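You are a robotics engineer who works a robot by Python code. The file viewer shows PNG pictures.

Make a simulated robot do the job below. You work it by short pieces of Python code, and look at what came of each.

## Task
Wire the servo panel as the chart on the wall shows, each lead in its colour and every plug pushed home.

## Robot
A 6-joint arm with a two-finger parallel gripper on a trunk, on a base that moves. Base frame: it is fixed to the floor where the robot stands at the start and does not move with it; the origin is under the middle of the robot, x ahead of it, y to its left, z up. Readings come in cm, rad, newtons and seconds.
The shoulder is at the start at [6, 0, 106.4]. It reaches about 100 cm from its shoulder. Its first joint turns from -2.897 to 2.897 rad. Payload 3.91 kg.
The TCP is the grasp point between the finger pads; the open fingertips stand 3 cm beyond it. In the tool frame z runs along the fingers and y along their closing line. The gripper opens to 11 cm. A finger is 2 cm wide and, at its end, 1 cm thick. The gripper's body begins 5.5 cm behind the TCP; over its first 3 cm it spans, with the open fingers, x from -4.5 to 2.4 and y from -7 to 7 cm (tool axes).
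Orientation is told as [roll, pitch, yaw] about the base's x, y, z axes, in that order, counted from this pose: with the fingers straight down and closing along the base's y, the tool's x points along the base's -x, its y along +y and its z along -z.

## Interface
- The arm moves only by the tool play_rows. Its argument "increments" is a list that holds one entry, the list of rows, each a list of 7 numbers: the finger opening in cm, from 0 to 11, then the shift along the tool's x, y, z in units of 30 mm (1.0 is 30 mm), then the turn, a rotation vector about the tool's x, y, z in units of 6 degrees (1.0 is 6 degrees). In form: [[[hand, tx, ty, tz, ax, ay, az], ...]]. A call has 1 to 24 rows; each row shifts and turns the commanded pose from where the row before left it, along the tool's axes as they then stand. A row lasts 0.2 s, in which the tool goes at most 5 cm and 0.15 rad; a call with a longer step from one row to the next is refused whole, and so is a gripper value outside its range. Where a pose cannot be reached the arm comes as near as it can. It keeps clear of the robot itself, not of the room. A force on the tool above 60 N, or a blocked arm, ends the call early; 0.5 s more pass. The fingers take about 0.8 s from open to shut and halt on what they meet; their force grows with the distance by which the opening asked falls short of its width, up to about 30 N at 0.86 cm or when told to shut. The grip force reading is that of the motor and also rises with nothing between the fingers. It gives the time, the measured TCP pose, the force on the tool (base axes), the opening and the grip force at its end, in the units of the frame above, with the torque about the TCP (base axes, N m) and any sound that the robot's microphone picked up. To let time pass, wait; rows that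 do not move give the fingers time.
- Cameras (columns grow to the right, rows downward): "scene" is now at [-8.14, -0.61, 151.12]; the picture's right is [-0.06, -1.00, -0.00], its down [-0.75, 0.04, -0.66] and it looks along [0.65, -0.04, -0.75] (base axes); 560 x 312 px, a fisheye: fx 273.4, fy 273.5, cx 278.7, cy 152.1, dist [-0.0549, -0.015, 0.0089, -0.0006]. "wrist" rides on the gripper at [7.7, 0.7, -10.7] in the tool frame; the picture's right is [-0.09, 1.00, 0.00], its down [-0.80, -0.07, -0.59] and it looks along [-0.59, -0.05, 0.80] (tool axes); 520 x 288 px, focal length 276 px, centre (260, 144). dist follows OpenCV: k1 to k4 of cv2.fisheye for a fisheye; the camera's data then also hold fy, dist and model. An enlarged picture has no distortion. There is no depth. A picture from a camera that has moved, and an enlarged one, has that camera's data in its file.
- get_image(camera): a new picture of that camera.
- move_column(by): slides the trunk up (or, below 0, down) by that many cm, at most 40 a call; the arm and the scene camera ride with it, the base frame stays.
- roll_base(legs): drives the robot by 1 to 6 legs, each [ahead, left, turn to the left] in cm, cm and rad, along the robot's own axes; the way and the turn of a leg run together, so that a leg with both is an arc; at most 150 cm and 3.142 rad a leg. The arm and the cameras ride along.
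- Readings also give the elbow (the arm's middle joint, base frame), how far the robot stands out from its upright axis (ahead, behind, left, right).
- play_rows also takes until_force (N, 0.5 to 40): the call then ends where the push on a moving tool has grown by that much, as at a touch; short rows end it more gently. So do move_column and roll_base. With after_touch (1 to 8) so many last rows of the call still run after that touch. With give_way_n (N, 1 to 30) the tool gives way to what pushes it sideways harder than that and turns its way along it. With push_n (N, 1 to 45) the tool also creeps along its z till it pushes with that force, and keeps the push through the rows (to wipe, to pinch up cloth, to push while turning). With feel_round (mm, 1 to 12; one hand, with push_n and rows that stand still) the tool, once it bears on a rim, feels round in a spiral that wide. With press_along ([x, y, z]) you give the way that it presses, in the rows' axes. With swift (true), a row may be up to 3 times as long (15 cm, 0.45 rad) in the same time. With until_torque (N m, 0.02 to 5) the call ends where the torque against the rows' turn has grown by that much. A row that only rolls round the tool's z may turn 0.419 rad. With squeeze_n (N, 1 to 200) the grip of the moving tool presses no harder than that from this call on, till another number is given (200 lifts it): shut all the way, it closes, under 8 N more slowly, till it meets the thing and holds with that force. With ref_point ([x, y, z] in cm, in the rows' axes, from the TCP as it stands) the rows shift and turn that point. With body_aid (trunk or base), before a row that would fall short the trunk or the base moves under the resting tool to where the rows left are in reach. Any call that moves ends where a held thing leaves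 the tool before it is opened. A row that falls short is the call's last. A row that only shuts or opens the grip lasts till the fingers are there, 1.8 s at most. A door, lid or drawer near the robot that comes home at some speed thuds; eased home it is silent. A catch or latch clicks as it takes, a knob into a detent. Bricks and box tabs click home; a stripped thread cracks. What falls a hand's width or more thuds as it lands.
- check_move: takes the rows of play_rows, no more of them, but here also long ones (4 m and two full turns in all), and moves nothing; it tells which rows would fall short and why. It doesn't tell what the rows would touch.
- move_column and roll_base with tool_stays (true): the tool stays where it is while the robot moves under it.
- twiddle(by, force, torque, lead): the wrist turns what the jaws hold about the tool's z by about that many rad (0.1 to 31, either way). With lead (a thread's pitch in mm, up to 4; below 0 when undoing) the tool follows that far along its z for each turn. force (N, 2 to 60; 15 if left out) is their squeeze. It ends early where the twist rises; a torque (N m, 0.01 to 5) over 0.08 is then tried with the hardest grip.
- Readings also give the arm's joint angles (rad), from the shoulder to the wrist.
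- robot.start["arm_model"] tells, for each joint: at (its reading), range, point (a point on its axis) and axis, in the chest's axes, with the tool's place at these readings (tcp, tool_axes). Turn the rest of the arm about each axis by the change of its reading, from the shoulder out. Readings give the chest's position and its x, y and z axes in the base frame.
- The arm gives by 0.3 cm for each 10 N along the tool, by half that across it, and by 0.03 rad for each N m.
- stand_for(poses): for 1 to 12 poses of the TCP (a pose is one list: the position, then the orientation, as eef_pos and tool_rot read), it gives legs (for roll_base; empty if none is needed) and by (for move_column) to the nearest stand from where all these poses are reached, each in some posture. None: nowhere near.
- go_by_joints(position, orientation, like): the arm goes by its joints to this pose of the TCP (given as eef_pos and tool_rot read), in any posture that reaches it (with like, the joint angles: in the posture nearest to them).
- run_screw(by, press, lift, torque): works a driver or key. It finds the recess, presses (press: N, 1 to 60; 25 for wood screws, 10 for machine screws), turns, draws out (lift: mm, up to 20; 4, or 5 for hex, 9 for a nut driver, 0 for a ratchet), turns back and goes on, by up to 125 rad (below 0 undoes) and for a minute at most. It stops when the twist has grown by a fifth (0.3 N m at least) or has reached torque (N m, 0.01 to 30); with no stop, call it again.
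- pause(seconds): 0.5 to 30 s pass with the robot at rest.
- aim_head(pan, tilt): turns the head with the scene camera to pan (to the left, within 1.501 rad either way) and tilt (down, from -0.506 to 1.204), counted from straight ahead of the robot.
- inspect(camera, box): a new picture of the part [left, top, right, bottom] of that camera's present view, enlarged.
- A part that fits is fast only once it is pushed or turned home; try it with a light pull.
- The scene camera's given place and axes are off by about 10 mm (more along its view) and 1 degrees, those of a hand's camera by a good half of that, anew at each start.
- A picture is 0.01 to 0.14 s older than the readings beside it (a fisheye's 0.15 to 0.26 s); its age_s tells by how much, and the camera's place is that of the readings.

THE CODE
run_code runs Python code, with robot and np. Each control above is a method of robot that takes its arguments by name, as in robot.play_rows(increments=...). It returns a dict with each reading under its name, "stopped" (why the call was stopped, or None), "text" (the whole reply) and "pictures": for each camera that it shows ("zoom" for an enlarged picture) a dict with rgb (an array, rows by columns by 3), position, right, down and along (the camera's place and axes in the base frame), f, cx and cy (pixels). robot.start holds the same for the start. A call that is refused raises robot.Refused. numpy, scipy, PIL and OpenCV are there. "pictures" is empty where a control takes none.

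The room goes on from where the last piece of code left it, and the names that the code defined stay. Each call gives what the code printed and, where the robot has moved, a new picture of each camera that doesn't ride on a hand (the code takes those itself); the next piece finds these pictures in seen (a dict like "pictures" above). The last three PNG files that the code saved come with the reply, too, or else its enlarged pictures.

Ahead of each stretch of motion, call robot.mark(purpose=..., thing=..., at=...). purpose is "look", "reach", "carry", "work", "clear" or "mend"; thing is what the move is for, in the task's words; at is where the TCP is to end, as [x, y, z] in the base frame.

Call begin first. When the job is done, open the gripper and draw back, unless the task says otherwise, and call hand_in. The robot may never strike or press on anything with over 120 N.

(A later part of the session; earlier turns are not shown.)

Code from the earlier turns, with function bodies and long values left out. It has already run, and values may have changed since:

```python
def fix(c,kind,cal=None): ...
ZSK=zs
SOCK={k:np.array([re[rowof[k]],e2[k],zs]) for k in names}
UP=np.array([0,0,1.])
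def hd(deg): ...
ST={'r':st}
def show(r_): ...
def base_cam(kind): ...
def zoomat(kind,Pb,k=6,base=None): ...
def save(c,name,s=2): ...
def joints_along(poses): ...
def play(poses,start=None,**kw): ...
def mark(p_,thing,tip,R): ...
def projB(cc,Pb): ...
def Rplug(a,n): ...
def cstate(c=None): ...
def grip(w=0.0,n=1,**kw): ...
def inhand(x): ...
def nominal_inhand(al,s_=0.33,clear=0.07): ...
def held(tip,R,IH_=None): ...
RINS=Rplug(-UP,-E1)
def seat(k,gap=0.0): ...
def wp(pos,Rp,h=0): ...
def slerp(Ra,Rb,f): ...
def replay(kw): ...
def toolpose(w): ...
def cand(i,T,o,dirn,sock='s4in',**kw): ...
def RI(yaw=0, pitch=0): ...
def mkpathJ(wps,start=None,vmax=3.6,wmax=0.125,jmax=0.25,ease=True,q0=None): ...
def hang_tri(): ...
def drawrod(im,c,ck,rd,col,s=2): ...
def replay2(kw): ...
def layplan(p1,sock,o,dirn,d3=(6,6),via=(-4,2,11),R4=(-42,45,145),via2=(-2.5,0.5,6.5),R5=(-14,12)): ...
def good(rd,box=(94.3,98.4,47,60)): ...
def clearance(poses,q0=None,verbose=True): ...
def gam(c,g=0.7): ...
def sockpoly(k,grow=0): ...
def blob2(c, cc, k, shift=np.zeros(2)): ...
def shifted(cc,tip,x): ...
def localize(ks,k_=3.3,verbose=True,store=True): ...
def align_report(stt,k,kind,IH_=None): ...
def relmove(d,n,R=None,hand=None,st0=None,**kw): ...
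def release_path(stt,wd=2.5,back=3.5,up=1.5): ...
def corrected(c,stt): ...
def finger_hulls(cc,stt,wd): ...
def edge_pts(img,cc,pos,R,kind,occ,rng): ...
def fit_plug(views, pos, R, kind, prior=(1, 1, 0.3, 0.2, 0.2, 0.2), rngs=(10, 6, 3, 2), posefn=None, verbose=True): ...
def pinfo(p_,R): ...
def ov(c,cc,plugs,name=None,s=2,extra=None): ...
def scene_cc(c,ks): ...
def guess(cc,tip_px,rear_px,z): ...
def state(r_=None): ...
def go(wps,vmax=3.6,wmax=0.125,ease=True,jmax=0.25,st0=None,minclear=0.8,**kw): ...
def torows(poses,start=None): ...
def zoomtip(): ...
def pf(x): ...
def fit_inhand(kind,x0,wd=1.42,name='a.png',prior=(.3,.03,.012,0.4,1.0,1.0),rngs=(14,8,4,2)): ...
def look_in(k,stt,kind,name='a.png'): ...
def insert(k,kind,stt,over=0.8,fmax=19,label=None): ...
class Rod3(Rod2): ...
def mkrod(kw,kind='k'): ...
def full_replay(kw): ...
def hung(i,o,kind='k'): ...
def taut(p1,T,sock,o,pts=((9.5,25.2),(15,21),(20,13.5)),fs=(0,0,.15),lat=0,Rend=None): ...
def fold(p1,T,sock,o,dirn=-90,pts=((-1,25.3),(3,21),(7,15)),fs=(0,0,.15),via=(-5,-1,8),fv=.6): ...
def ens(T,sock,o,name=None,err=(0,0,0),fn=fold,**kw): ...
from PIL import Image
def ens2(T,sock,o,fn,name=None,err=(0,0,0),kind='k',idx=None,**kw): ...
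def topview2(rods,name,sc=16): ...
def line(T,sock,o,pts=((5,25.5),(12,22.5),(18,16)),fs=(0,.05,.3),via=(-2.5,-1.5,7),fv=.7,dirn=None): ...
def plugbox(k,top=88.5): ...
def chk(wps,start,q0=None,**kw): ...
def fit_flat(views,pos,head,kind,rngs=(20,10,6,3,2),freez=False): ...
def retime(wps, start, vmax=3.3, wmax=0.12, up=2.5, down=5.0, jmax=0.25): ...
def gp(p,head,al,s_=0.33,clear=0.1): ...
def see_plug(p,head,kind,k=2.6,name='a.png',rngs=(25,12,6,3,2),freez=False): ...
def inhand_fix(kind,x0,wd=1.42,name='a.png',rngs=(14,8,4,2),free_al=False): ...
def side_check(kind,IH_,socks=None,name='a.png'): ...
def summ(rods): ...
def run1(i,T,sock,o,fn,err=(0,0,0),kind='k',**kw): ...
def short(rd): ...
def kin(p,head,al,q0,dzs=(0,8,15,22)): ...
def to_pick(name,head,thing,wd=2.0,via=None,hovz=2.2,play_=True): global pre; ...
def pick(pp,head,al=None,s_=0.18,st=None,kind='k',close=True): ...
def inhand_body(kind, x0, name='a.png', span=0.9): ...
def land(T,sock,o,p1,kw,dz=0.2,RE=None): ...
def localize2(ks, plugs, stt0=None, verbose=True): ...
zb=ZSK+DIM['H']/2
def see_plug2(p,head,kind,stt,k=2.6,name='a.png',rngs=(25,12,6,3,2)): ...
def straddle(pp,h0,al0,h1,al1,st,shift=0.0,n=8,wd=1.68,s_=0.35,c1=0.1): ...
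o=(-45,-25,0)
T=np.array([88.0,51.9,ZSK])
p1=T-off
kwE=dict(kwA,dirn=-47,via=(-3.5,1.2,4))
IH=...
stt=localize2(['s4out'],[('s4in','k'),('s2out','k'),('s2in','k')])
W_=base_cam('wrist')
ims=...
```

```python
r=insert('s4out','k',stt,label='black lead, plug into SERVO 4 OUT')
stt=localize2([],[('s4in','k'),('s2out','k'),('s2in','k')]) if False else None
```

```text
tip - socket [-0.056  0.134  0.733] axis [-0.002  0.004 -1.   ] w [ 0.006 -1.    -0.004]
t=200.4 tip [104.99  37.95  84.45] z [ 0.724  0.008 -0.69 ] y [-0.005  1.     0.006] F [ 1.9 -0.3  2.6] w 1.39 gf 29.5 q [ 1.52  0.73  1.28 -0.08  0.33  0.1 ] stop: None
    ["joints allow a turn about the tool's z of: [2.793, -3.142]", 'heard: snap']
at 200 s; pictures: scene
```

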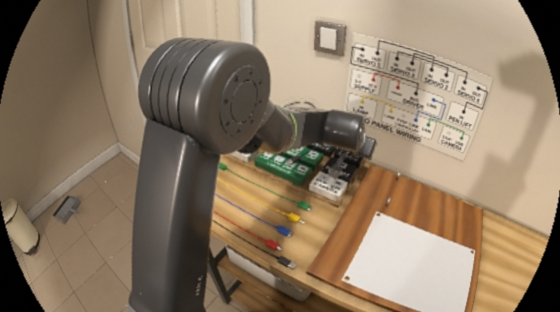

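```python
def seated_state(k):
    R_=state()[1]; p_,Rp=inhand(IH); return seat(k)+[0.03,0,-0.04]-R_@p_+3*R_[:,2],R_
stt=seated_state('s4out'); print(stt[0].round(2),state()[0].round(2)); look_in('s4out',stt,'k','b.png')
t0,R0=stt; tg=t0+(SOCK['s4in']-SOCK['s4out'])+[0,0,0.16]
pre,w1=release_path(stt); ST['hand']=2.5
W=[(t0+[-1.9,0.25,0.5],R0,2.5),(t0+[-2.7,2.0,0.8],R0,2.5),(tg+[-1.9,-0.25,0.35],R0,2.5),(tg,R0,2.5)]
ps=pre+retime(W,pre[-1][:2],vmax=1.3,up=2,down=3); assert joints_along(ps); clearance(ps)
mark('reach','black plug in SERVO 4 IN, to press it fully home',tg,R0)
r=play(ps,stt)
stt=localize2([],[('s4out','k'),('s2out','k'),('s2in','k')]) if False else state()
save(base_cam('wrist'),'w.png'); Z=robot.inspect(camera='wrist',box=[175,25,375,135])['pictures']['zoom']; ov(Z,fix(Z,'w'),[held(*cstate(Z))+('none',)],'a.png')
```

```text
[104.94  37.82  84.38] [104.98  37.81  84.38]
rows 12 ik ok True limit hit False min [ 1.45  0.67  1.27 -0.26  0.29  0.1 ] max [ 1.52  0.73  1.38 -0.08  0.33  0.32] max step [0.02 0.03 0.04 0.06 0.01 0.07]
clearance {'cam': (3.0, [104.9, 37.8, 84.1]), 'body': (4.9, [104.9, 37.8, 84.1]), 'wrist': (8.0, [104.9, 37.8, 84.1]), 'fore': (11.3, [104.9, 41.8, 84.5])}
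t=203.6 tip [105.    41.9   84.62] z [ 0.717  0.005 -0.697] y [-0.005  1.     0.001] F [0.8 0.1 0.5] w 2.48 gf 0.2 q [ 1.45  0.73  1.3  -0.24  0.33  0.31] stop: None
    ["joints allow a turn about the tool's z of: [2.618, -3.316]"]
    err [ 0.17 -0.03  0.11] [-0.002  0.009  0.   ]
at 204 s; pictures: scene, b.png, w.png, a.png
```

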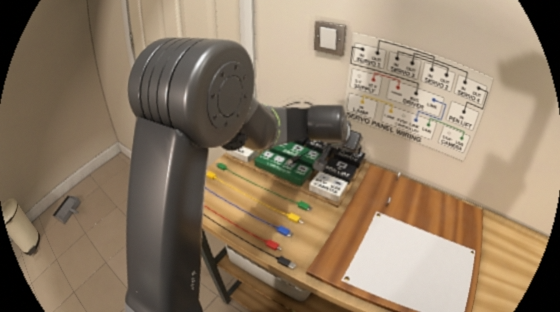

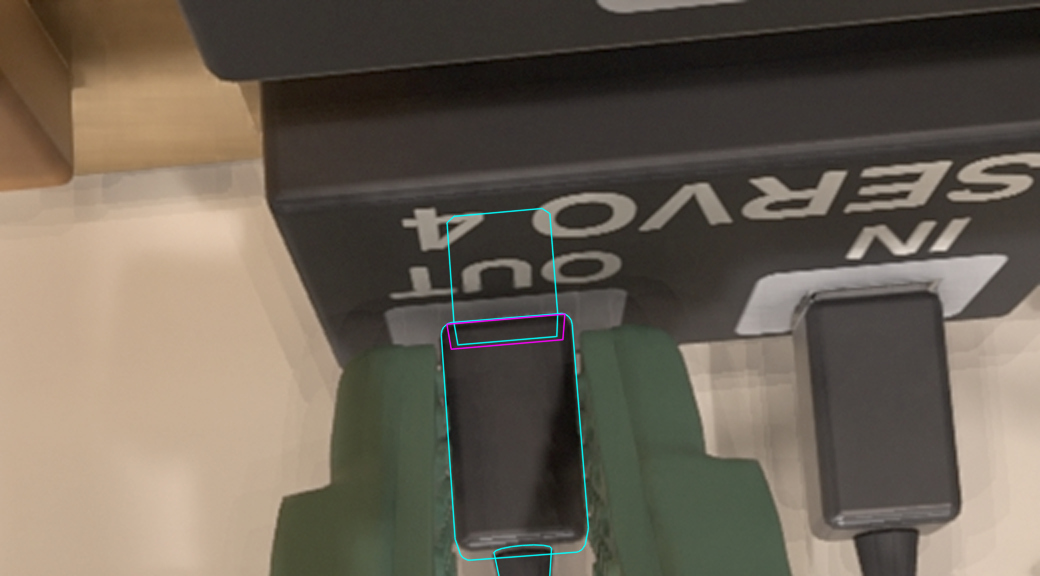

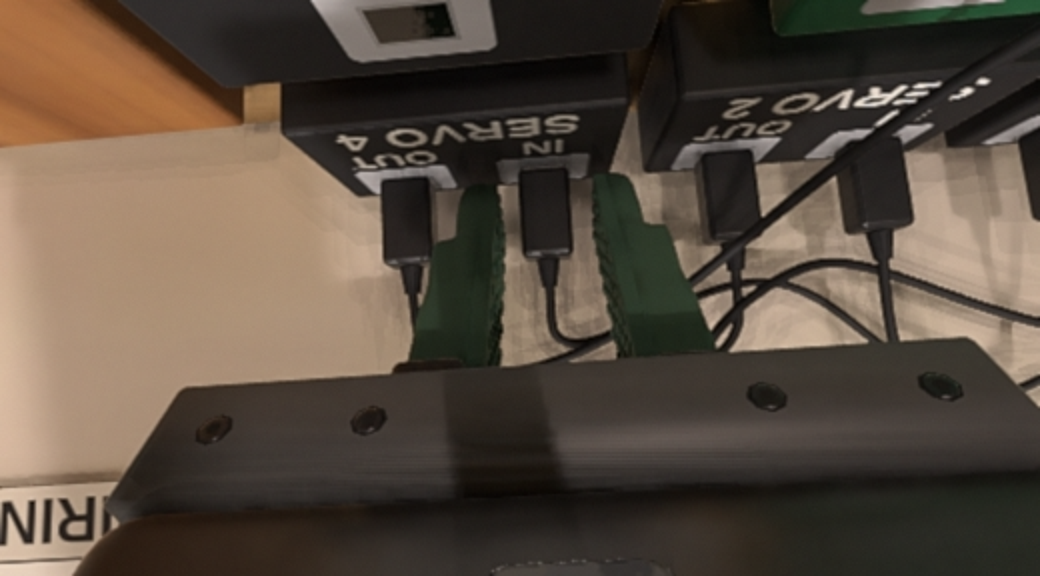

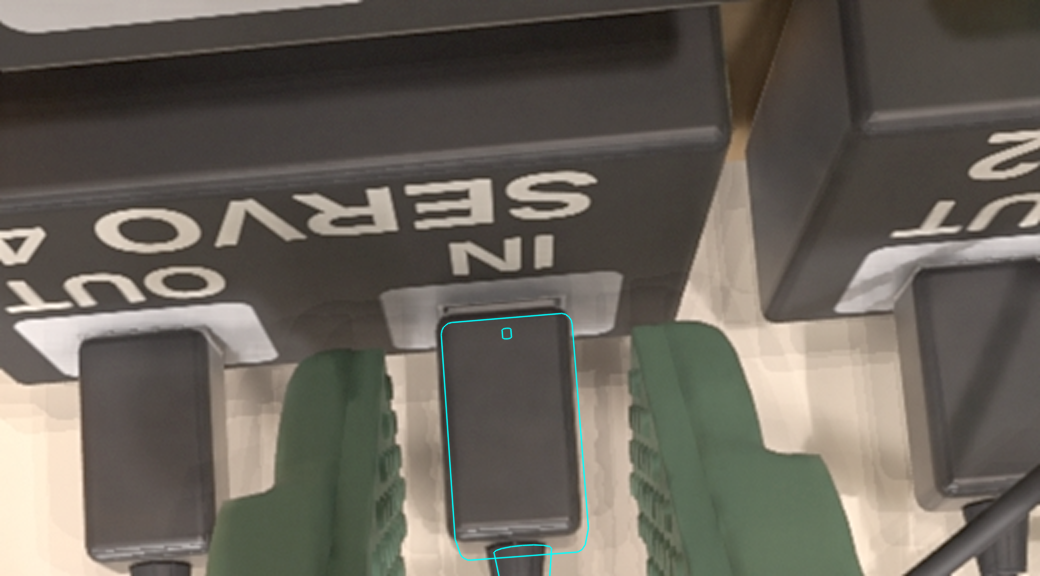

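```python
mark('work','black plug in SERVO 4 IN, press fully home',tg+[0,0,-0.1],R0)
grip(0.0)
st=state()
r=relmove([[0,-0.03,-0.25],[0,-0.04,-0.5],[0,-0.04,-0.68],[0,-0.04,-0.68],[0,-0.04,-0.4],[0,-0.04,-0.16]],0,until_force=19)
Z=robot.inspect(camera='wrist',box=[175,25,375,135])['pictures']['zoom']; ov(Z,fix(Z,'w'),[],'a.png')
c=zoomat('scene',[92,50,84],6); save(c,'b.png',2)
```

```text
t=204.4 tip [104.94  41.75  84.64] z [ 0.722  0.011 -0.692] y [-0.008  1.     0.008] F [ 0.1 -0.   0. ] w 1.38 gf 30.2 q [ 1.46  0.73  1.3  -0.24  0.31  0.3 ] stop: None
    ['mean force: [0.08, -0.22, 0.28]', "joints allow a turn about the tool's z of: [2.618, -3.316]"]
t=205.9 tip [104.94  41.84  84.52] z [ 0.725  0.009 -0.689] y [-0.007  1.     0.006] F [0.8 0.7 2.7] w 1.38 gf 30.0 q [ 1.46  0.73  1.31 -0.25  0.3   0.31] stop: None
    ["joints allow a turn about the tool's z of: [2.618, -3.316]"]
at 206 s; pictures: scene, a.png, b.png
```

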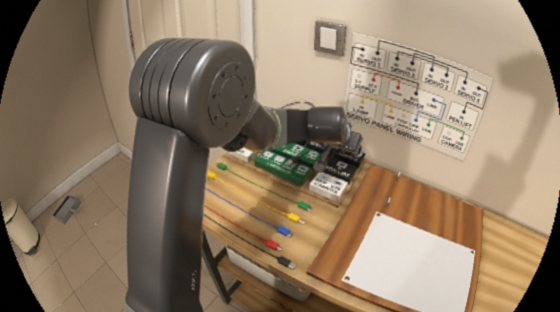

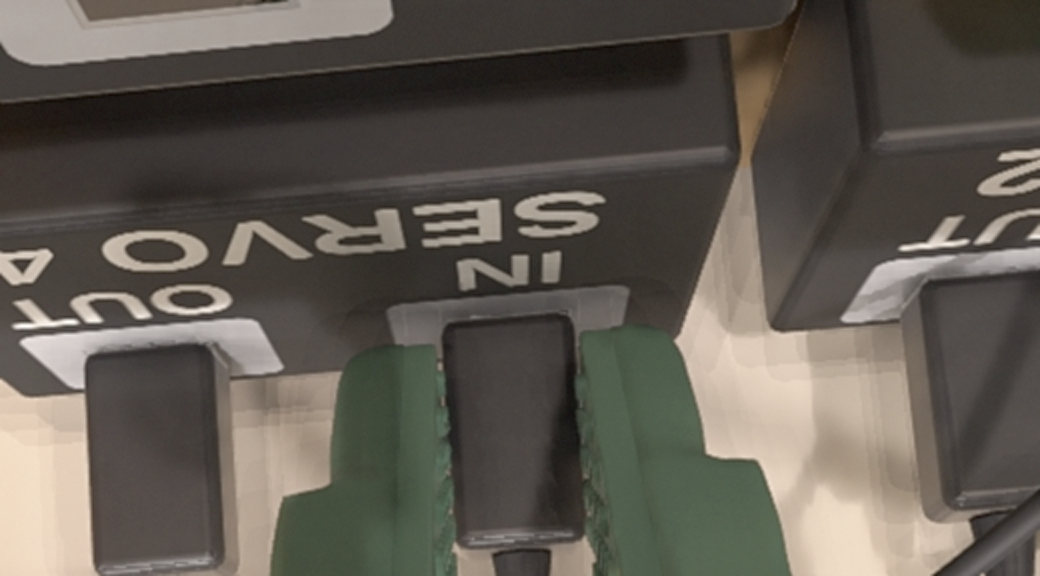

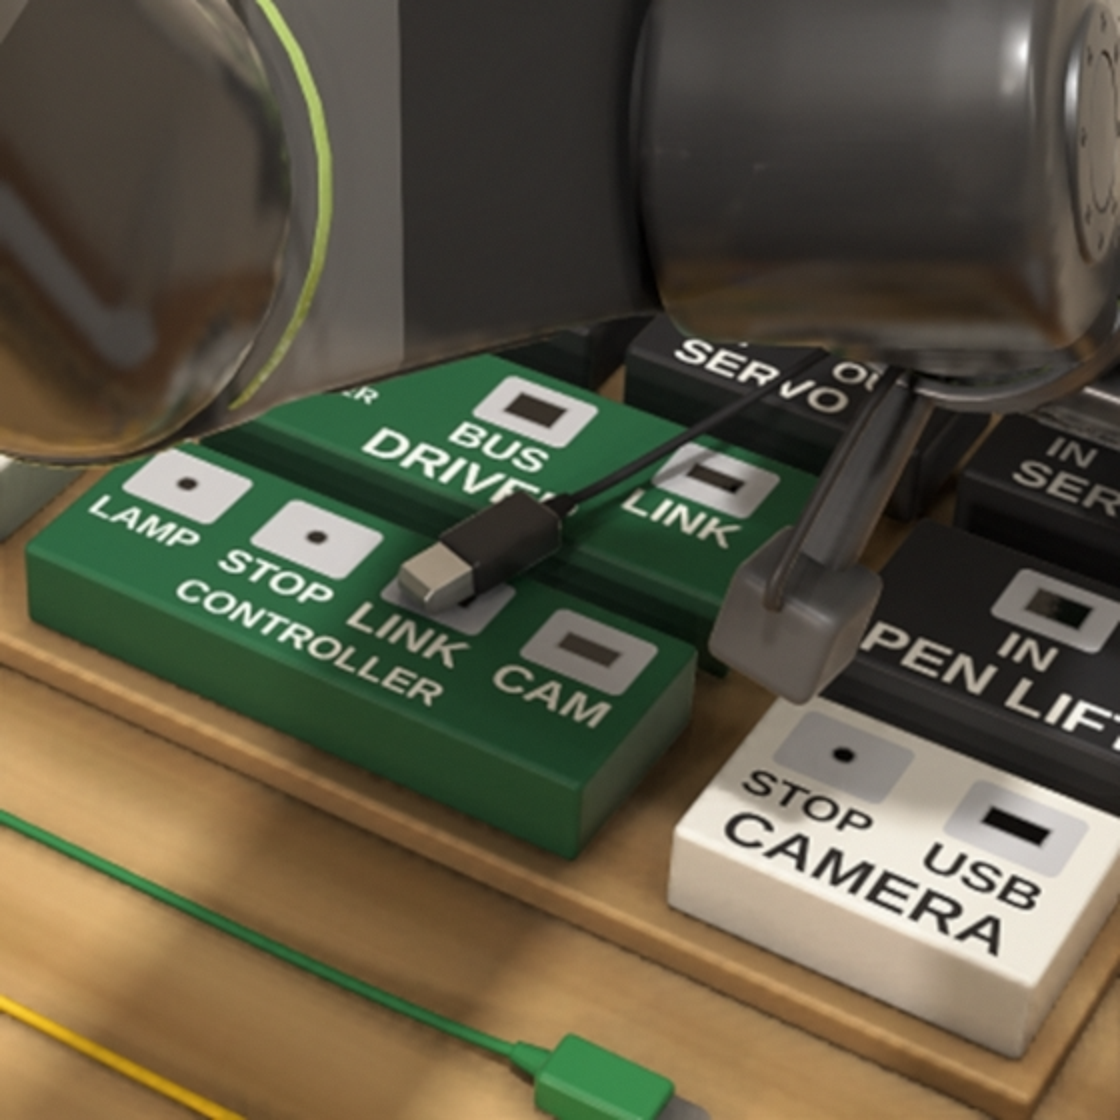

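```python
STT_DONE=state()
cc=scene_cc(c,['BUS','cCAM','cSTOP','cLAMP','camUSB'])
p_,R_=guess(cc,(418,588),(545,515),zb); h0=np.degrees(np.arctan2(R_[1,0],R_[0,0])); print(p_,h0)
pE_,RE_=fit_flat([(c,cc,[],1)],p_,h0,'k',rngs=(10,6,3,2))
p2,R2=fit_plug([(c,cc,[],1)],pE_,RE_,'k',prior=(1,1,.1,.2,.2,.2),rngs=(4,3,2))
im=ov(c,cc,[(pE_,RE_,'k')],None,4); u,v=(projB(cc,pE_)[0]*4).astype(int); im2=ov(c,cc,[(p2,R2,'k')],None,4)
Image.fromarray(np.hstack([im[v-250:v+250,u-250:u+250],im2[v-250:v+250,u-250:u+250]])).save('a.png')
```

```text
scene shift [-1.2 -0.5] 5
[92.317 51.435 83.873] 164.2959556631169
fit n [56] rms 0.27 pos [92.12 51.42 83.87] head 163.2 pitch -0.0 roll 0.0
fit n [58] rms 0.28 pos [92.15 51.42 83.88] head 161.8 pitch 2.2 roll -4.6
at 206 s; pictures: a.png
```

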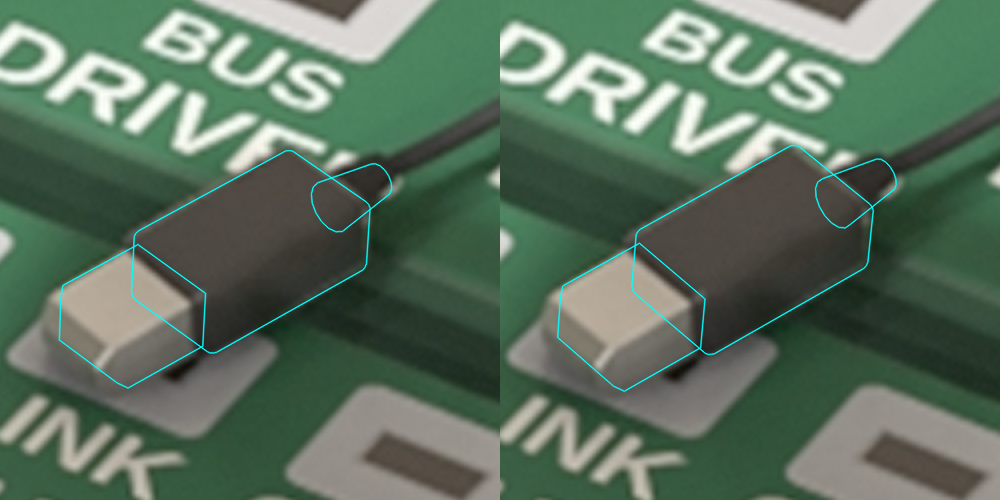

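```python
pre,w1=release_path(STT_DONE,back=3.8,up=1.0); ST['hand']=2.5
tS,RS=gp(pE_,155,69)
W=[w1,(np.array([95.5,43.5,90.5]),slerp(STT_DONE[1],RS,.4),2.5),(tS+[0,-1.4,4.6],slerp(STT_DONE[1],RS,.92),2.5),(tS+[0,0,2.2],RS,2.5)]
ps=pre+retime(W,pre[-1][:2],vmax=3.4,wmax=0.125,up=2,down=3.5)
assert joints_along(ps); w_=clearance(ps); assert min(v[0] for v in w_.values())>1.2
mark('reach','black lead (SERVO 4 OUT to PEN LIFT IN), second plug',*gp([90.8,49.6,zb],128,46))
r=play(ps,STT_DONE)
stt=localize(['cLAMP','cSTOP','cCAM','POWER','BUS','dLINK','camSTOP','pen'])
pp,hh=see_plug2(pE_,163,'k2',stt); save(base_cam('wrist'),'w.png')
c=zoomat('scene',[92,50,84],6); save(c,'b.png',2)
```

```text
rows 18 ik ok True limit hit False min [ 1.38  0.57  0.64 -0.25  0.3   0.28] max [1.46 0.93 1.36 0.22 1.87 0.66] max step [0.01 0.07 0.09 0.05 0.18 0.06]
clearance {'cam': (3.0, [105.1, 41.8, 84.2]), 'body': (4.9, [105.1, 41.8, 84.2]), 'wrist': (3.5, [91.8, 51.6, 86.0]), 'fore': (3.7, [91.8, 51.6, 86.0])}
t=210.6 tip [91.83 51.67 85.95] z [-0.331  0.152 -0.931] y [ 0.427  0.904 -0.005] F [ 0.9  0.9 -0.8] w 2.48 gf 0.1 q [1.38 0.93 0.64 0.22 1.88 0.66] stop: None
    ["joints allow a turn about the tool's z of: [2.269, -3.665]"]
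    err [-0.03  0.05 -0.04] [ 0.001  0.012 -0.002]
   cLAMP [ 6.5 -4.1] 1.31 
   cSTOP [ 6.3 -3.8] 1.3 
   cCAM [32.6 -7.4] 2.17 REJ
   POWER [ 6.2 -4. ] 1.3 
   BUS not found
   dLINK [ 38.3 -55.8] 1.84 REJ
   camSTOP [ 5.5 -3.1] 1.29 
   pen [-1.5 42.8] 0.9 REJ
   shift [ 0.001 -0.14   0.02 ] [ 0.1  0.  -0.5] sd [0.01  0.014 0.017] res [-0.  -0.2  0.  -0.2 -0.1  0.4  0.1  0.1]
fit n [84] rms 0.25 pos [91.81 51.42 83.87] head 160.0 pitch -0.0 roll 0.0
at 211 s; pictures: scene, a.png, w.png, b.png
```

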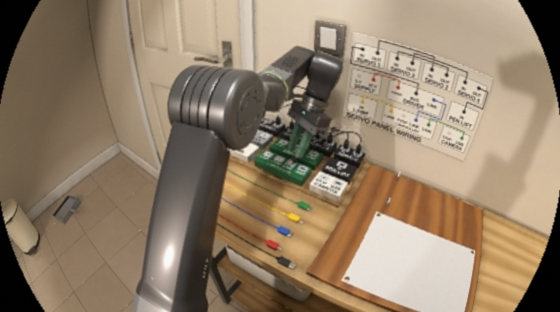

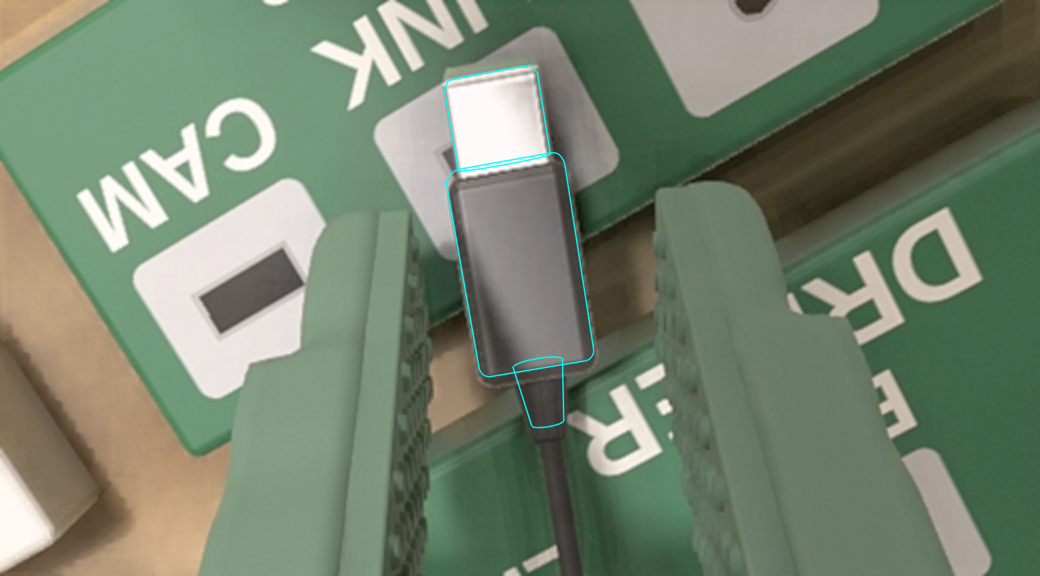

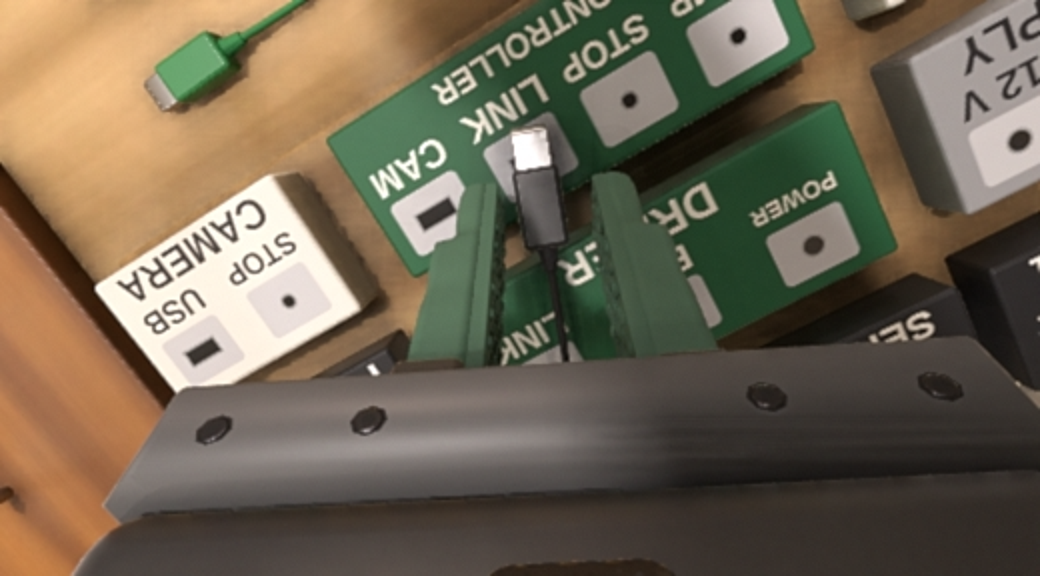

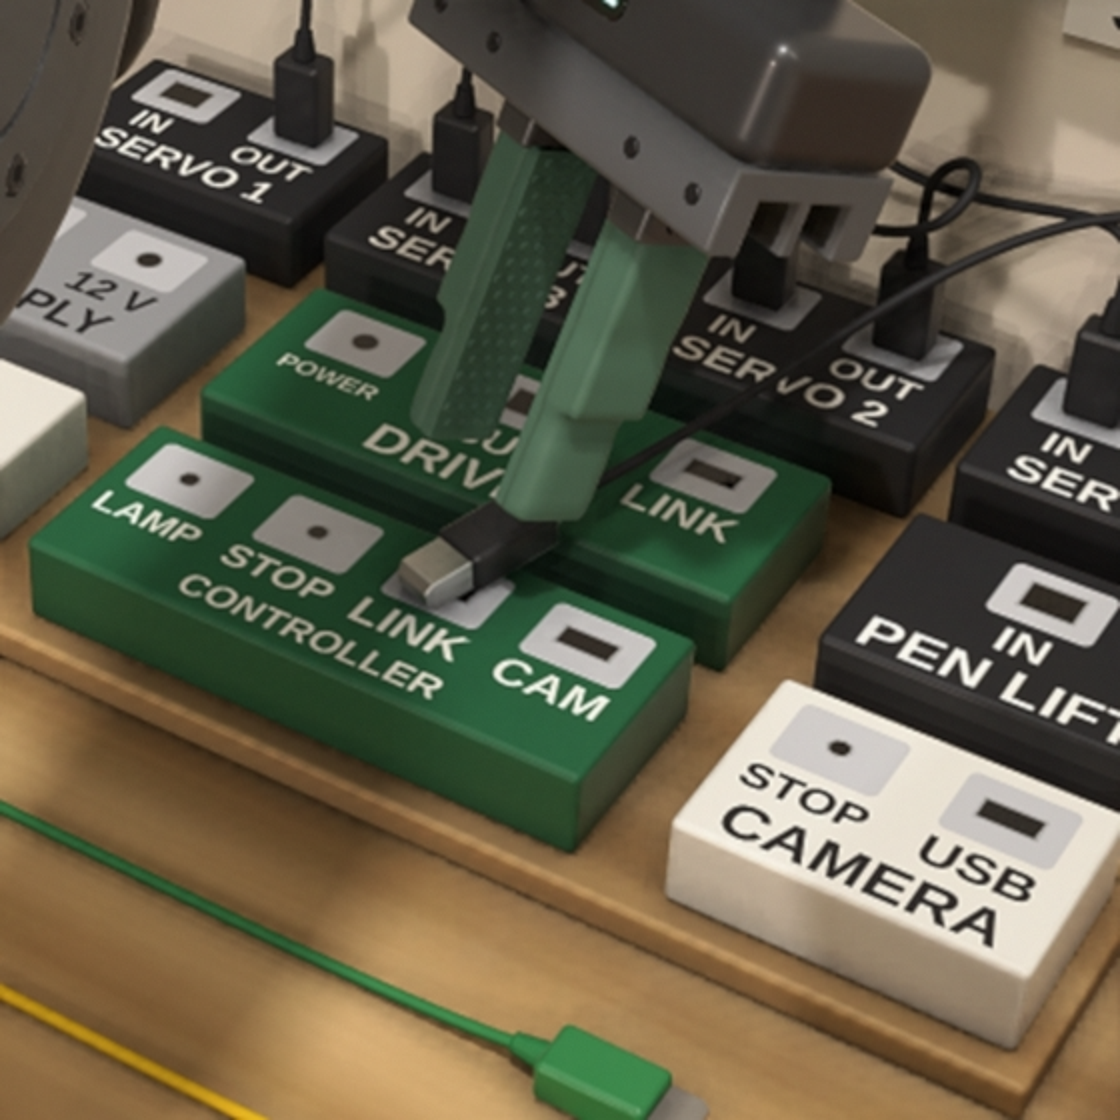

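```python
ps,pE=straddle(pp-0.12*hd(hh),155,69,127,46,stt,shift=-2.0,c1=0.06,s_=0.3)
print(pE)
r=play(ps,stt,until_force=4)
stt=localize(['cLAMP','cSTOP','cLINK','POWER','BUS','12V','5V','lampIN'],verbose=True)
p3,h3=see_plug2(pE,133,'k2',stt,k=3.2)
print('rel to grasp',(Rplug(hd(127),UP).T@(stt[0]-gp(p3,127,46,0.33,0.0)[0])).round(2))
c=zoomat('scene',[92,50,84],6); save(c,'b.png',2)
```

```text
rows 12 ik ok True limit hit False min [1.38 0.93 0.62 0.22 1.82 0.64] max [1.56 0.99 0.68 0.64 1.95 1.03] max step [0.03 0.01 0.03 0.07 0.03 0.07]
clearance {'cam': (12.0, [90.4, 50.1, 84.1]), 'body': (5.2, [90.4, 50.1, 84.1]), 'wrist': (2.0, [90.9, 50.5, 84.1]), 'fore': (2.3, [90.7, 50.3, 84.1])}
[90.628 49.881 83.873]
t=213.4 tip [90.5  50.2  84.27] z [-0.408  0.553 -0.726] y [0.8   0.601 0.008] F [-0.3 -0.6  0.2] w 1.67 gf 0.0 q [1.56 0.97 0.68 0.64 1.92 1.03] stop: None
    ["joints allow a turn about the tool's z of: [1.92, -4.014]"]
    err [-0.02  0.02  0.25] [ 0.002 -0.01  -0.001]
   cSTOP [ 10.1 -14.6] 1.31 
   cLINK [-0.5  2.6] 1.69 REJ
   POWER [ 15.6 -10.2] 1.33 
   BUS [10.2 -8.6] 1.02 
   shift [ 0.018 -0.225 -0.205] [-2.2 -0.3 10.3] sd [0.018 0.02  0.043] res [-0.3  0.2 -0.5  0.1  0.9 -0.2]
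fit n [67] rms 0.47 pos [90.65 49.82 83.87] head 132.5 pitch -0.0 roll 0.0
rel to grasp [-0.02 -0.02  0.07]
at 213 s; pictures: scene, a.png, b.png
```

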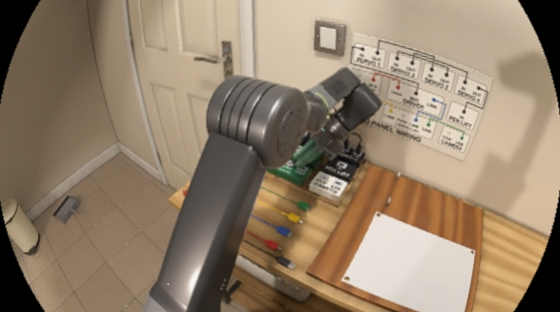

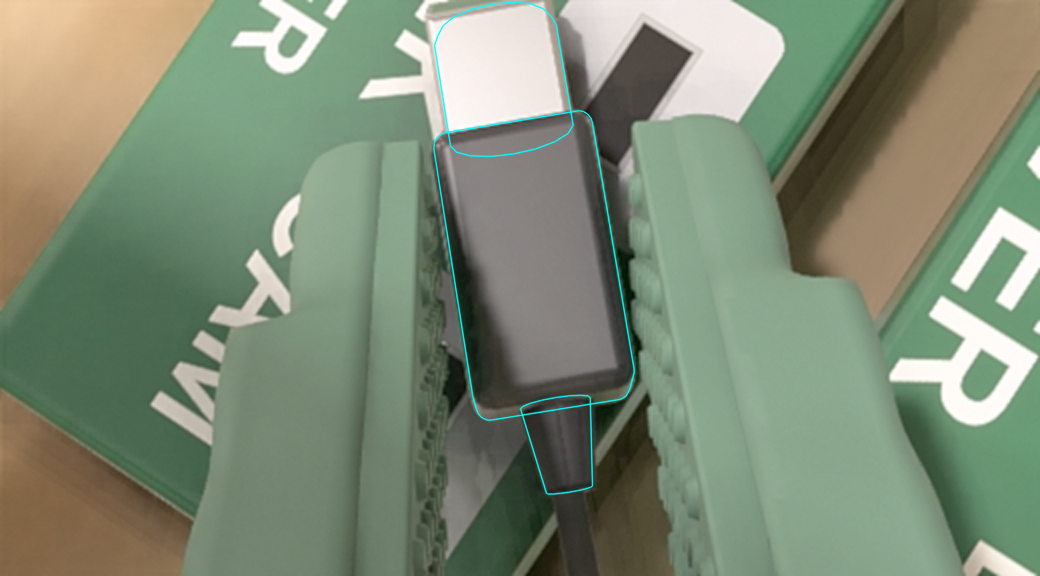

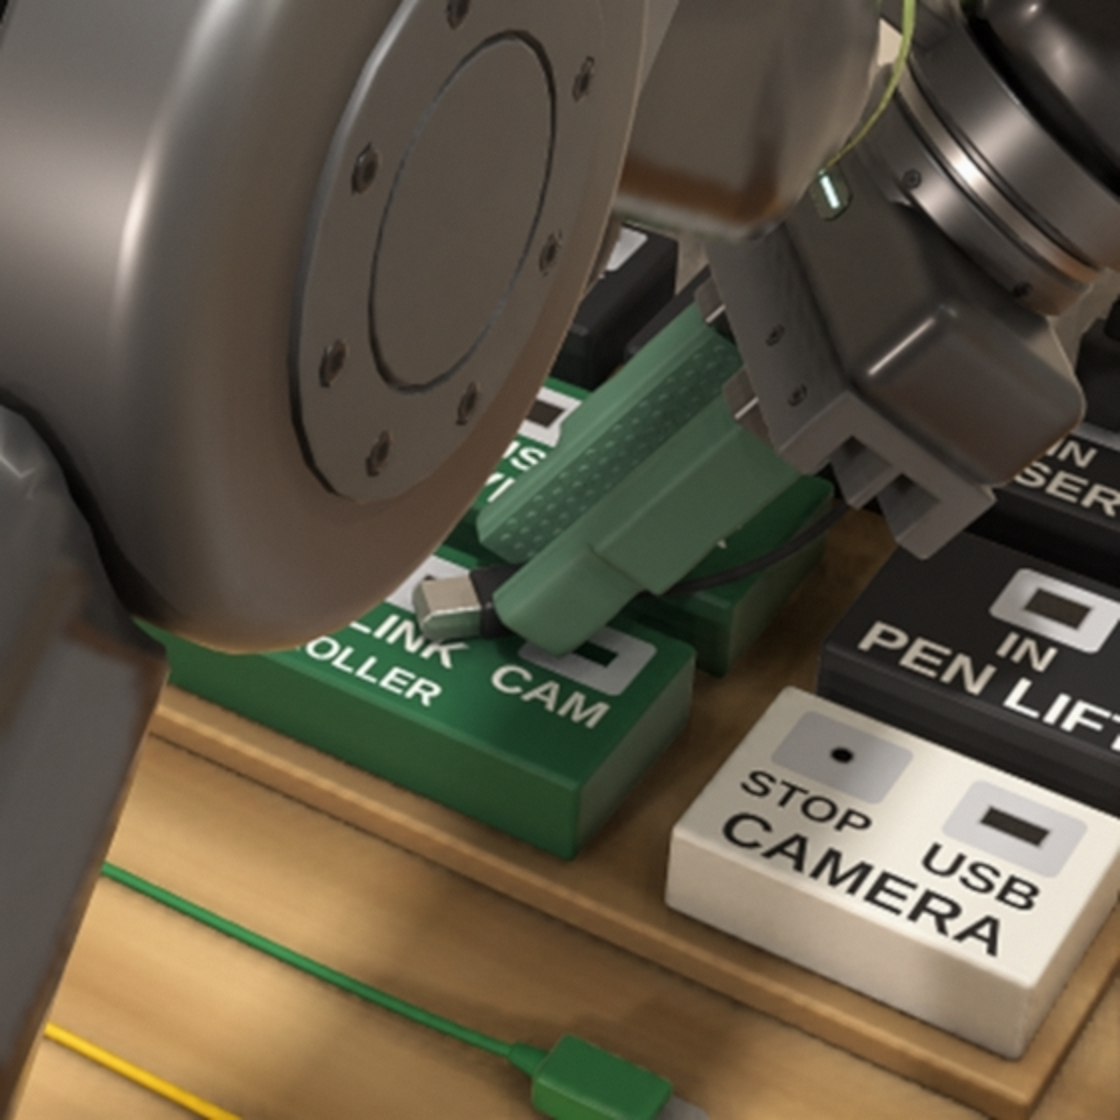

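```python
def after_close(kind,socks,zs):
    stt=localize(socks,verbose=True); Rz=stt[1]; al_=np.degrees(np.arcsin(-Rz[2,2])); cl=stt[0][2]-np.cos(np.radians(al_))-zs; print('alpha',al_.round(1),'clear',cl.round(2),'reading',(state()[0][2]-np.cos(np.radians(al_))-zs).round(2))
    return stt,al_,cl
grip(0.0)
stt,al_,cl=after_close('k',['cSTOP','POWER','BUS','cLAMP'],ZSK)
IH=inhand_body('k',nominal_inhand(al_,0.33,cl))
save(base_cam('wrist'),'w.png')
```

```text
t=214.4 tip [90.4 50.1 84.3] z [-0.411  0.558 -0.721] y [0.801 0.599 0.007] F [-0.9 -0.2  1.9] w 1.41 gf 29.3 q [1.56 0.97 0.67 0.64 1.93 1.03] stop: None
    ['mean force: [-0.13, 0.0, 0.91]', "joints allow a turn about the tool's z of: [1.92, -4.014]"]
   cSTOP [  8.7 -10.5] 1.27 
   POWER [  9.9 -10.5] 1.29 
   BUS [  9.9 -10.6] 1.0 
   shift [-0.036 -0.238 -0.045] [0.1 0.1 0.1] sd [0.014 0.018 0.035] res [ 0.1  0.  -0.1 -0.2 -0.1  0.2]
alpha 45.9 clear 0.14 reading 0.21
in hand [-0.36  0.    3.09 45.93  0.    0.  ] slid 0.14 score 176 finger corner behind face by 0.36
at 214 s; pictures: scene, a.png, w.png
```

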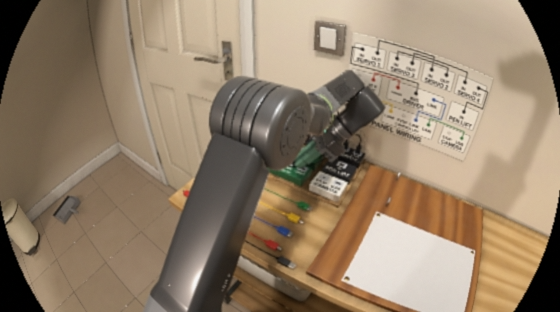

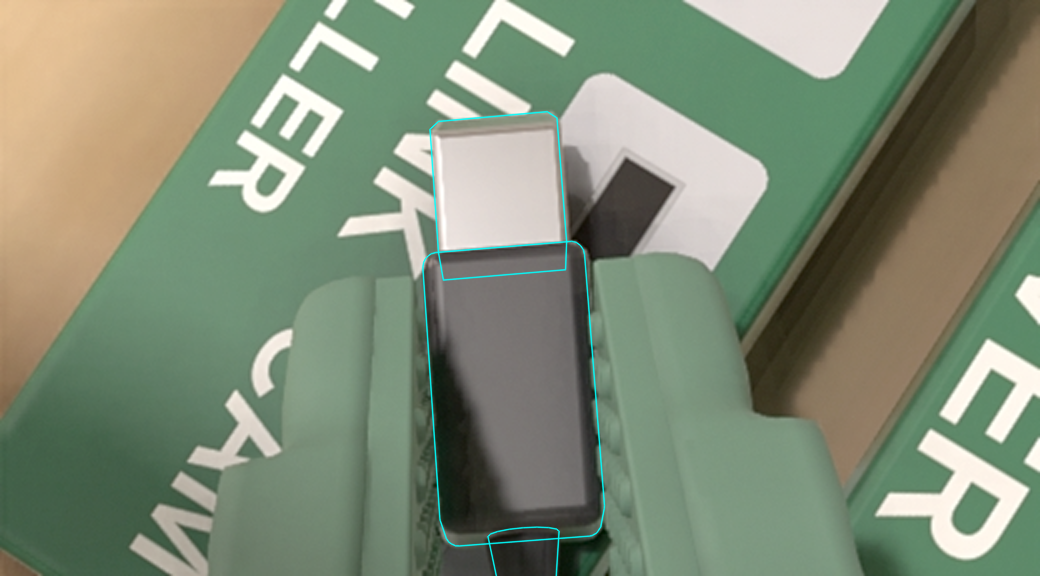

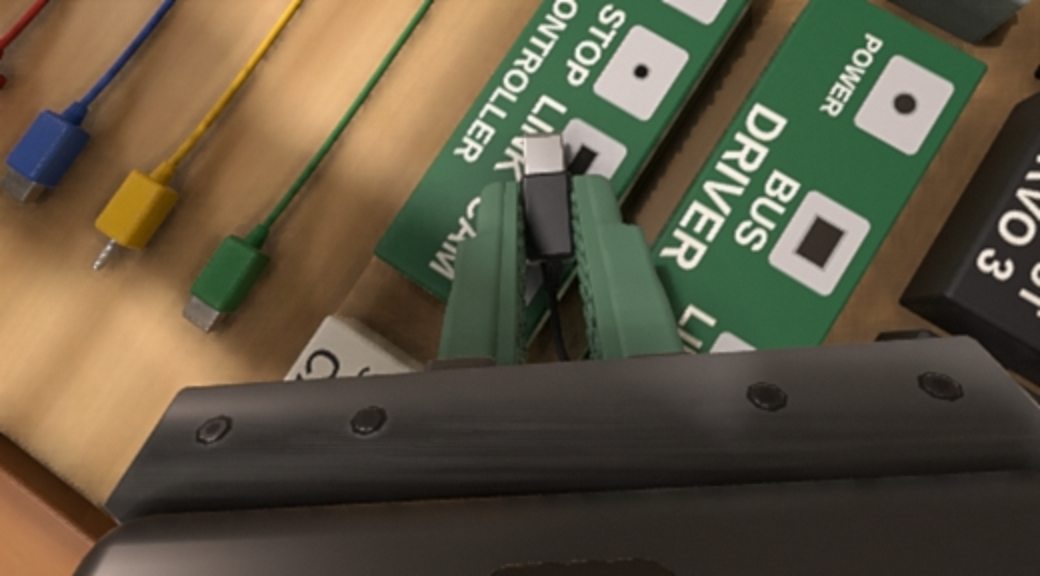

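```python
IH[:3]+=inhand(IH)[1][:,2]*0.02
st=stt; p0,Rp0=held(*st); S_=seat('pen')
W=[wp(p0+[0.0,-0.2,2.2],slerp(Rp0,RINS,.06)),wp([91.3,46.5,90],slerp(Rp0,RINS,.4)),wp([93.8,41.5,91.5],slerp(Rp0,RINS,.85)),wp(S_+[-0.8,0,4.2],RINS),wp(S_+[0,0,2.1],RINS)]
ps=retime(W,st,vmax=2.4,wmax=0.13,up=2.5,down=3.5); assert joints_along(ps); w_=clearance(ps); assert min(v[0] for v in w_.values())>1.2
mark('carry','black lead (SERVO 4 OUT to PEN LIFT IN), second plug',*W[-1][:2])
r=play(ps,st)
stt=localize2(['pen','dLINK','BUS'],[('s2out','k'),('s2in','k')])
align_report(stt,'pen','k'); look_in('pen',stt,'k'); save(base_cam('wrist'),'w.png'); save(zoomat('scene',[98,42,86],4),'b.png',2)
```

```text
rows 18 ik ok True limit hit False min [ 1.44  0.46  0.66 -0.26  0.26  0.27] max [1.56 0.97 1.53 0.64 1.93 1.03] max step [0.02 0.05 0.08 0.08 0.19 0.08]
clearance {'cam': (7.2, [97.3, 39.8, 86.5]), 'body': (5.7, [90.4, 50.0, 84.6]), 'wrist': (2.9, [90.4, 50.0, 84.6]), 'fore': (2.8, [90.4, 50.0, 84.6])}
t=218.4 tip [97.34 39.81 86.69] z [ 0.72  -0.003 -0.694] y [ 0.001  1.    -0.003] F [-0.   0.1  0.2] w 1.41 gf 29.4 q [ 1.48  0.55  1.54 -0.29  0.25  0.34] stop: None
    ["joints allow a turn about the tool's z of: [2.618, -3.316]"]
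    err [-0.01 -0.07 -0.  ] [-0.005 -0.001 -0.001]
   BUS not found
   plug s2out [-0.002 -0.024 -0.006]
   plug s2in [-0.001  0.006 -0.008]
   n 2 2 shift [-0.026 -0.129  0.085] [-0.1 -0.1  0.6] sd [0.035 0.013 0.018] res [-0.2  0.   0.   0.   0.7  0.  -0.3  0.1]
tip - socket [ 0.012 -0.038  0.893] axis [ 0.001 -0.005 -1.   ] w [-0.001 -1.     0.005]
at 218 s; pictures: scene, a.png, w.png, b.png
```

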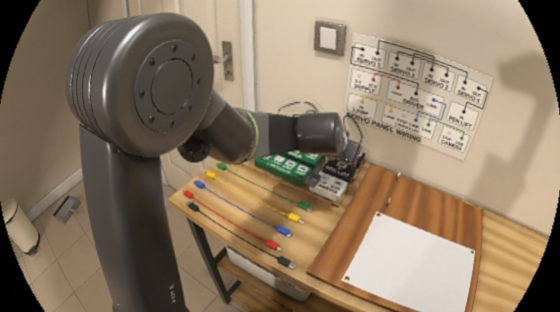

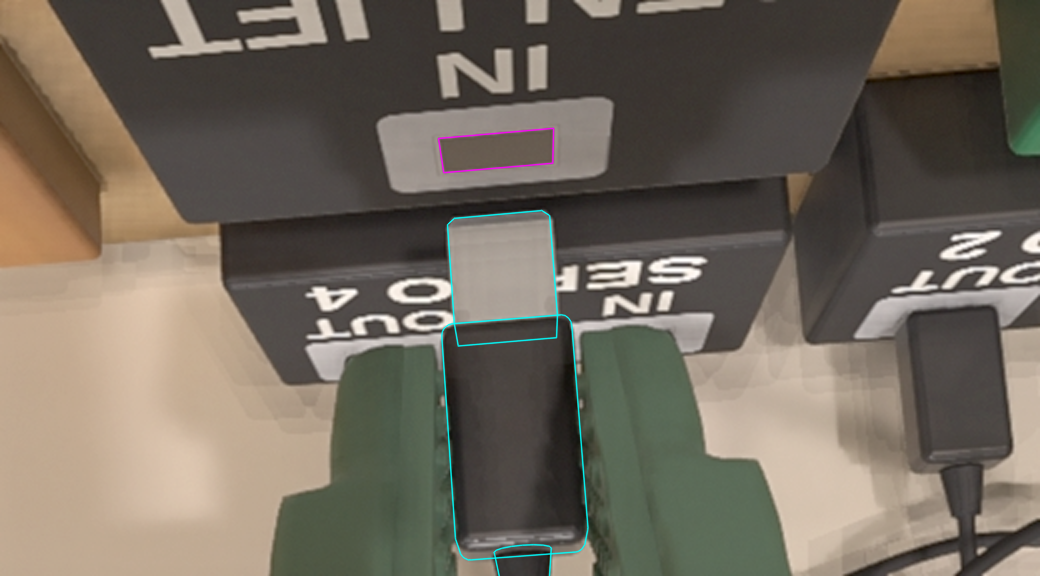

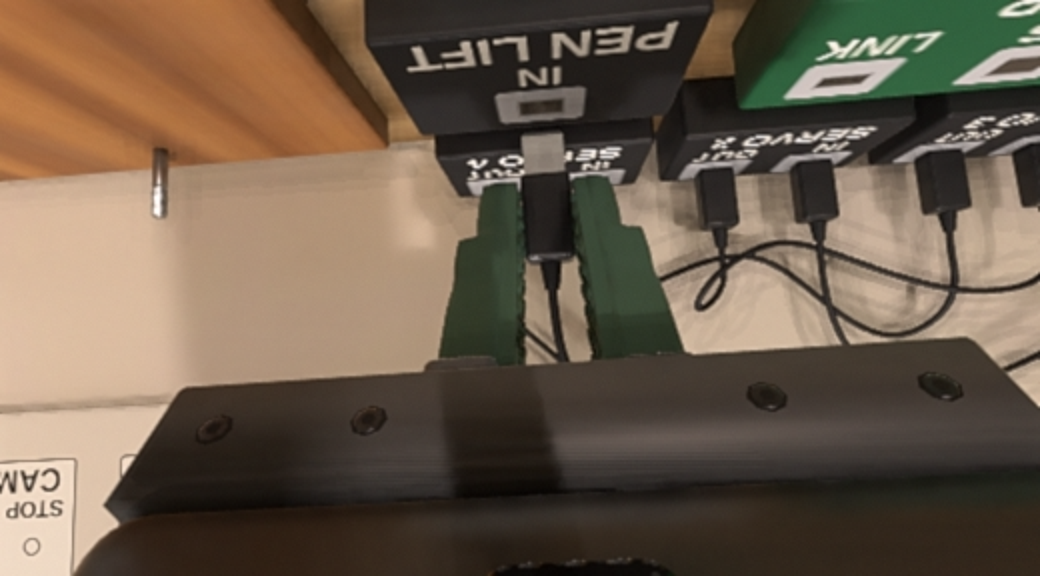

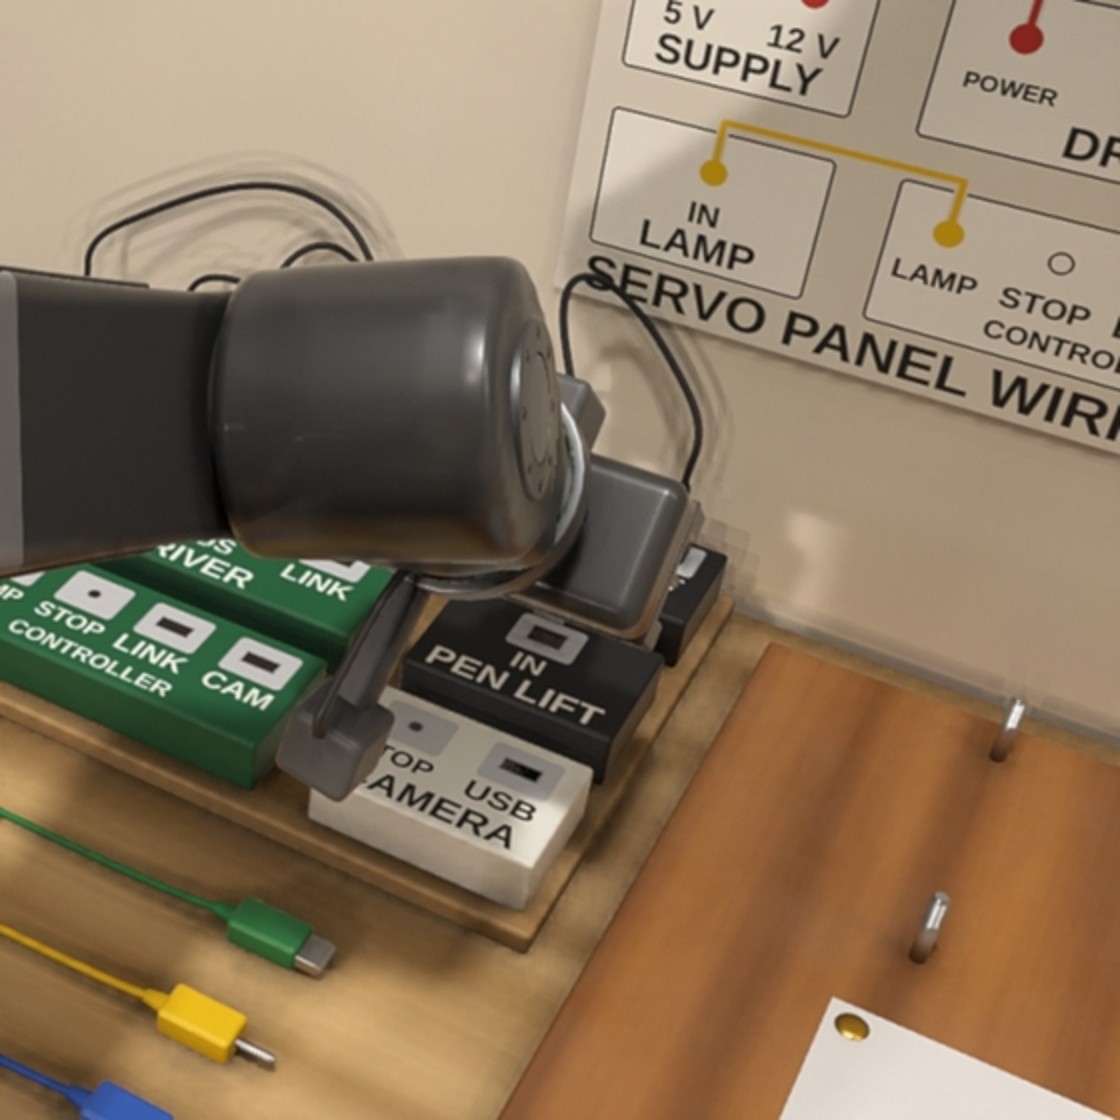

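```python
r=insert('pen','k',stt,label='black lead, plug into PEN LIFT IN')
stt=localize2(['dLINK','BUS'],[('s2out','k'),('s2in','k')],verbose=False)
align_report(stt,'pen','k'); look_in('pen',stt,'k')
```

```text
tip - socket [ 0.012 -0.038  0.893] axis [ 0.001 -0.005 -1.   ] w [-0.001 -1.     0.005]
t=221.5 tip [97.28 39.98 84.56] z [ 0.725 -0.004 -0.689] y [ 0.003  1.    -0.003] F [0.4 0.9 2.2] w 1.41 gf 29.8 q [ 1.48  0.58  1.58 -0.39  0.18  0.44] stop: None
    ["joints allow a turn about the tool's z of: [2.618, -3.491]", 'heard: snap']
   n 1 2 shift [ 0.024 -0.044 -0.01 ] [-0.  -0.3 -0.7] sd [0.097 0.058 0.044] res [ 0.  -0.1  0.3  0.3 -0.5  0.3]
tip - socket [ 0.035  0.004 -1.312] axis [ 0.005 -0.004 -1.   ] w [ 0.001 -1.     0.004]
at 221 s; pictures: scene, a.png
```

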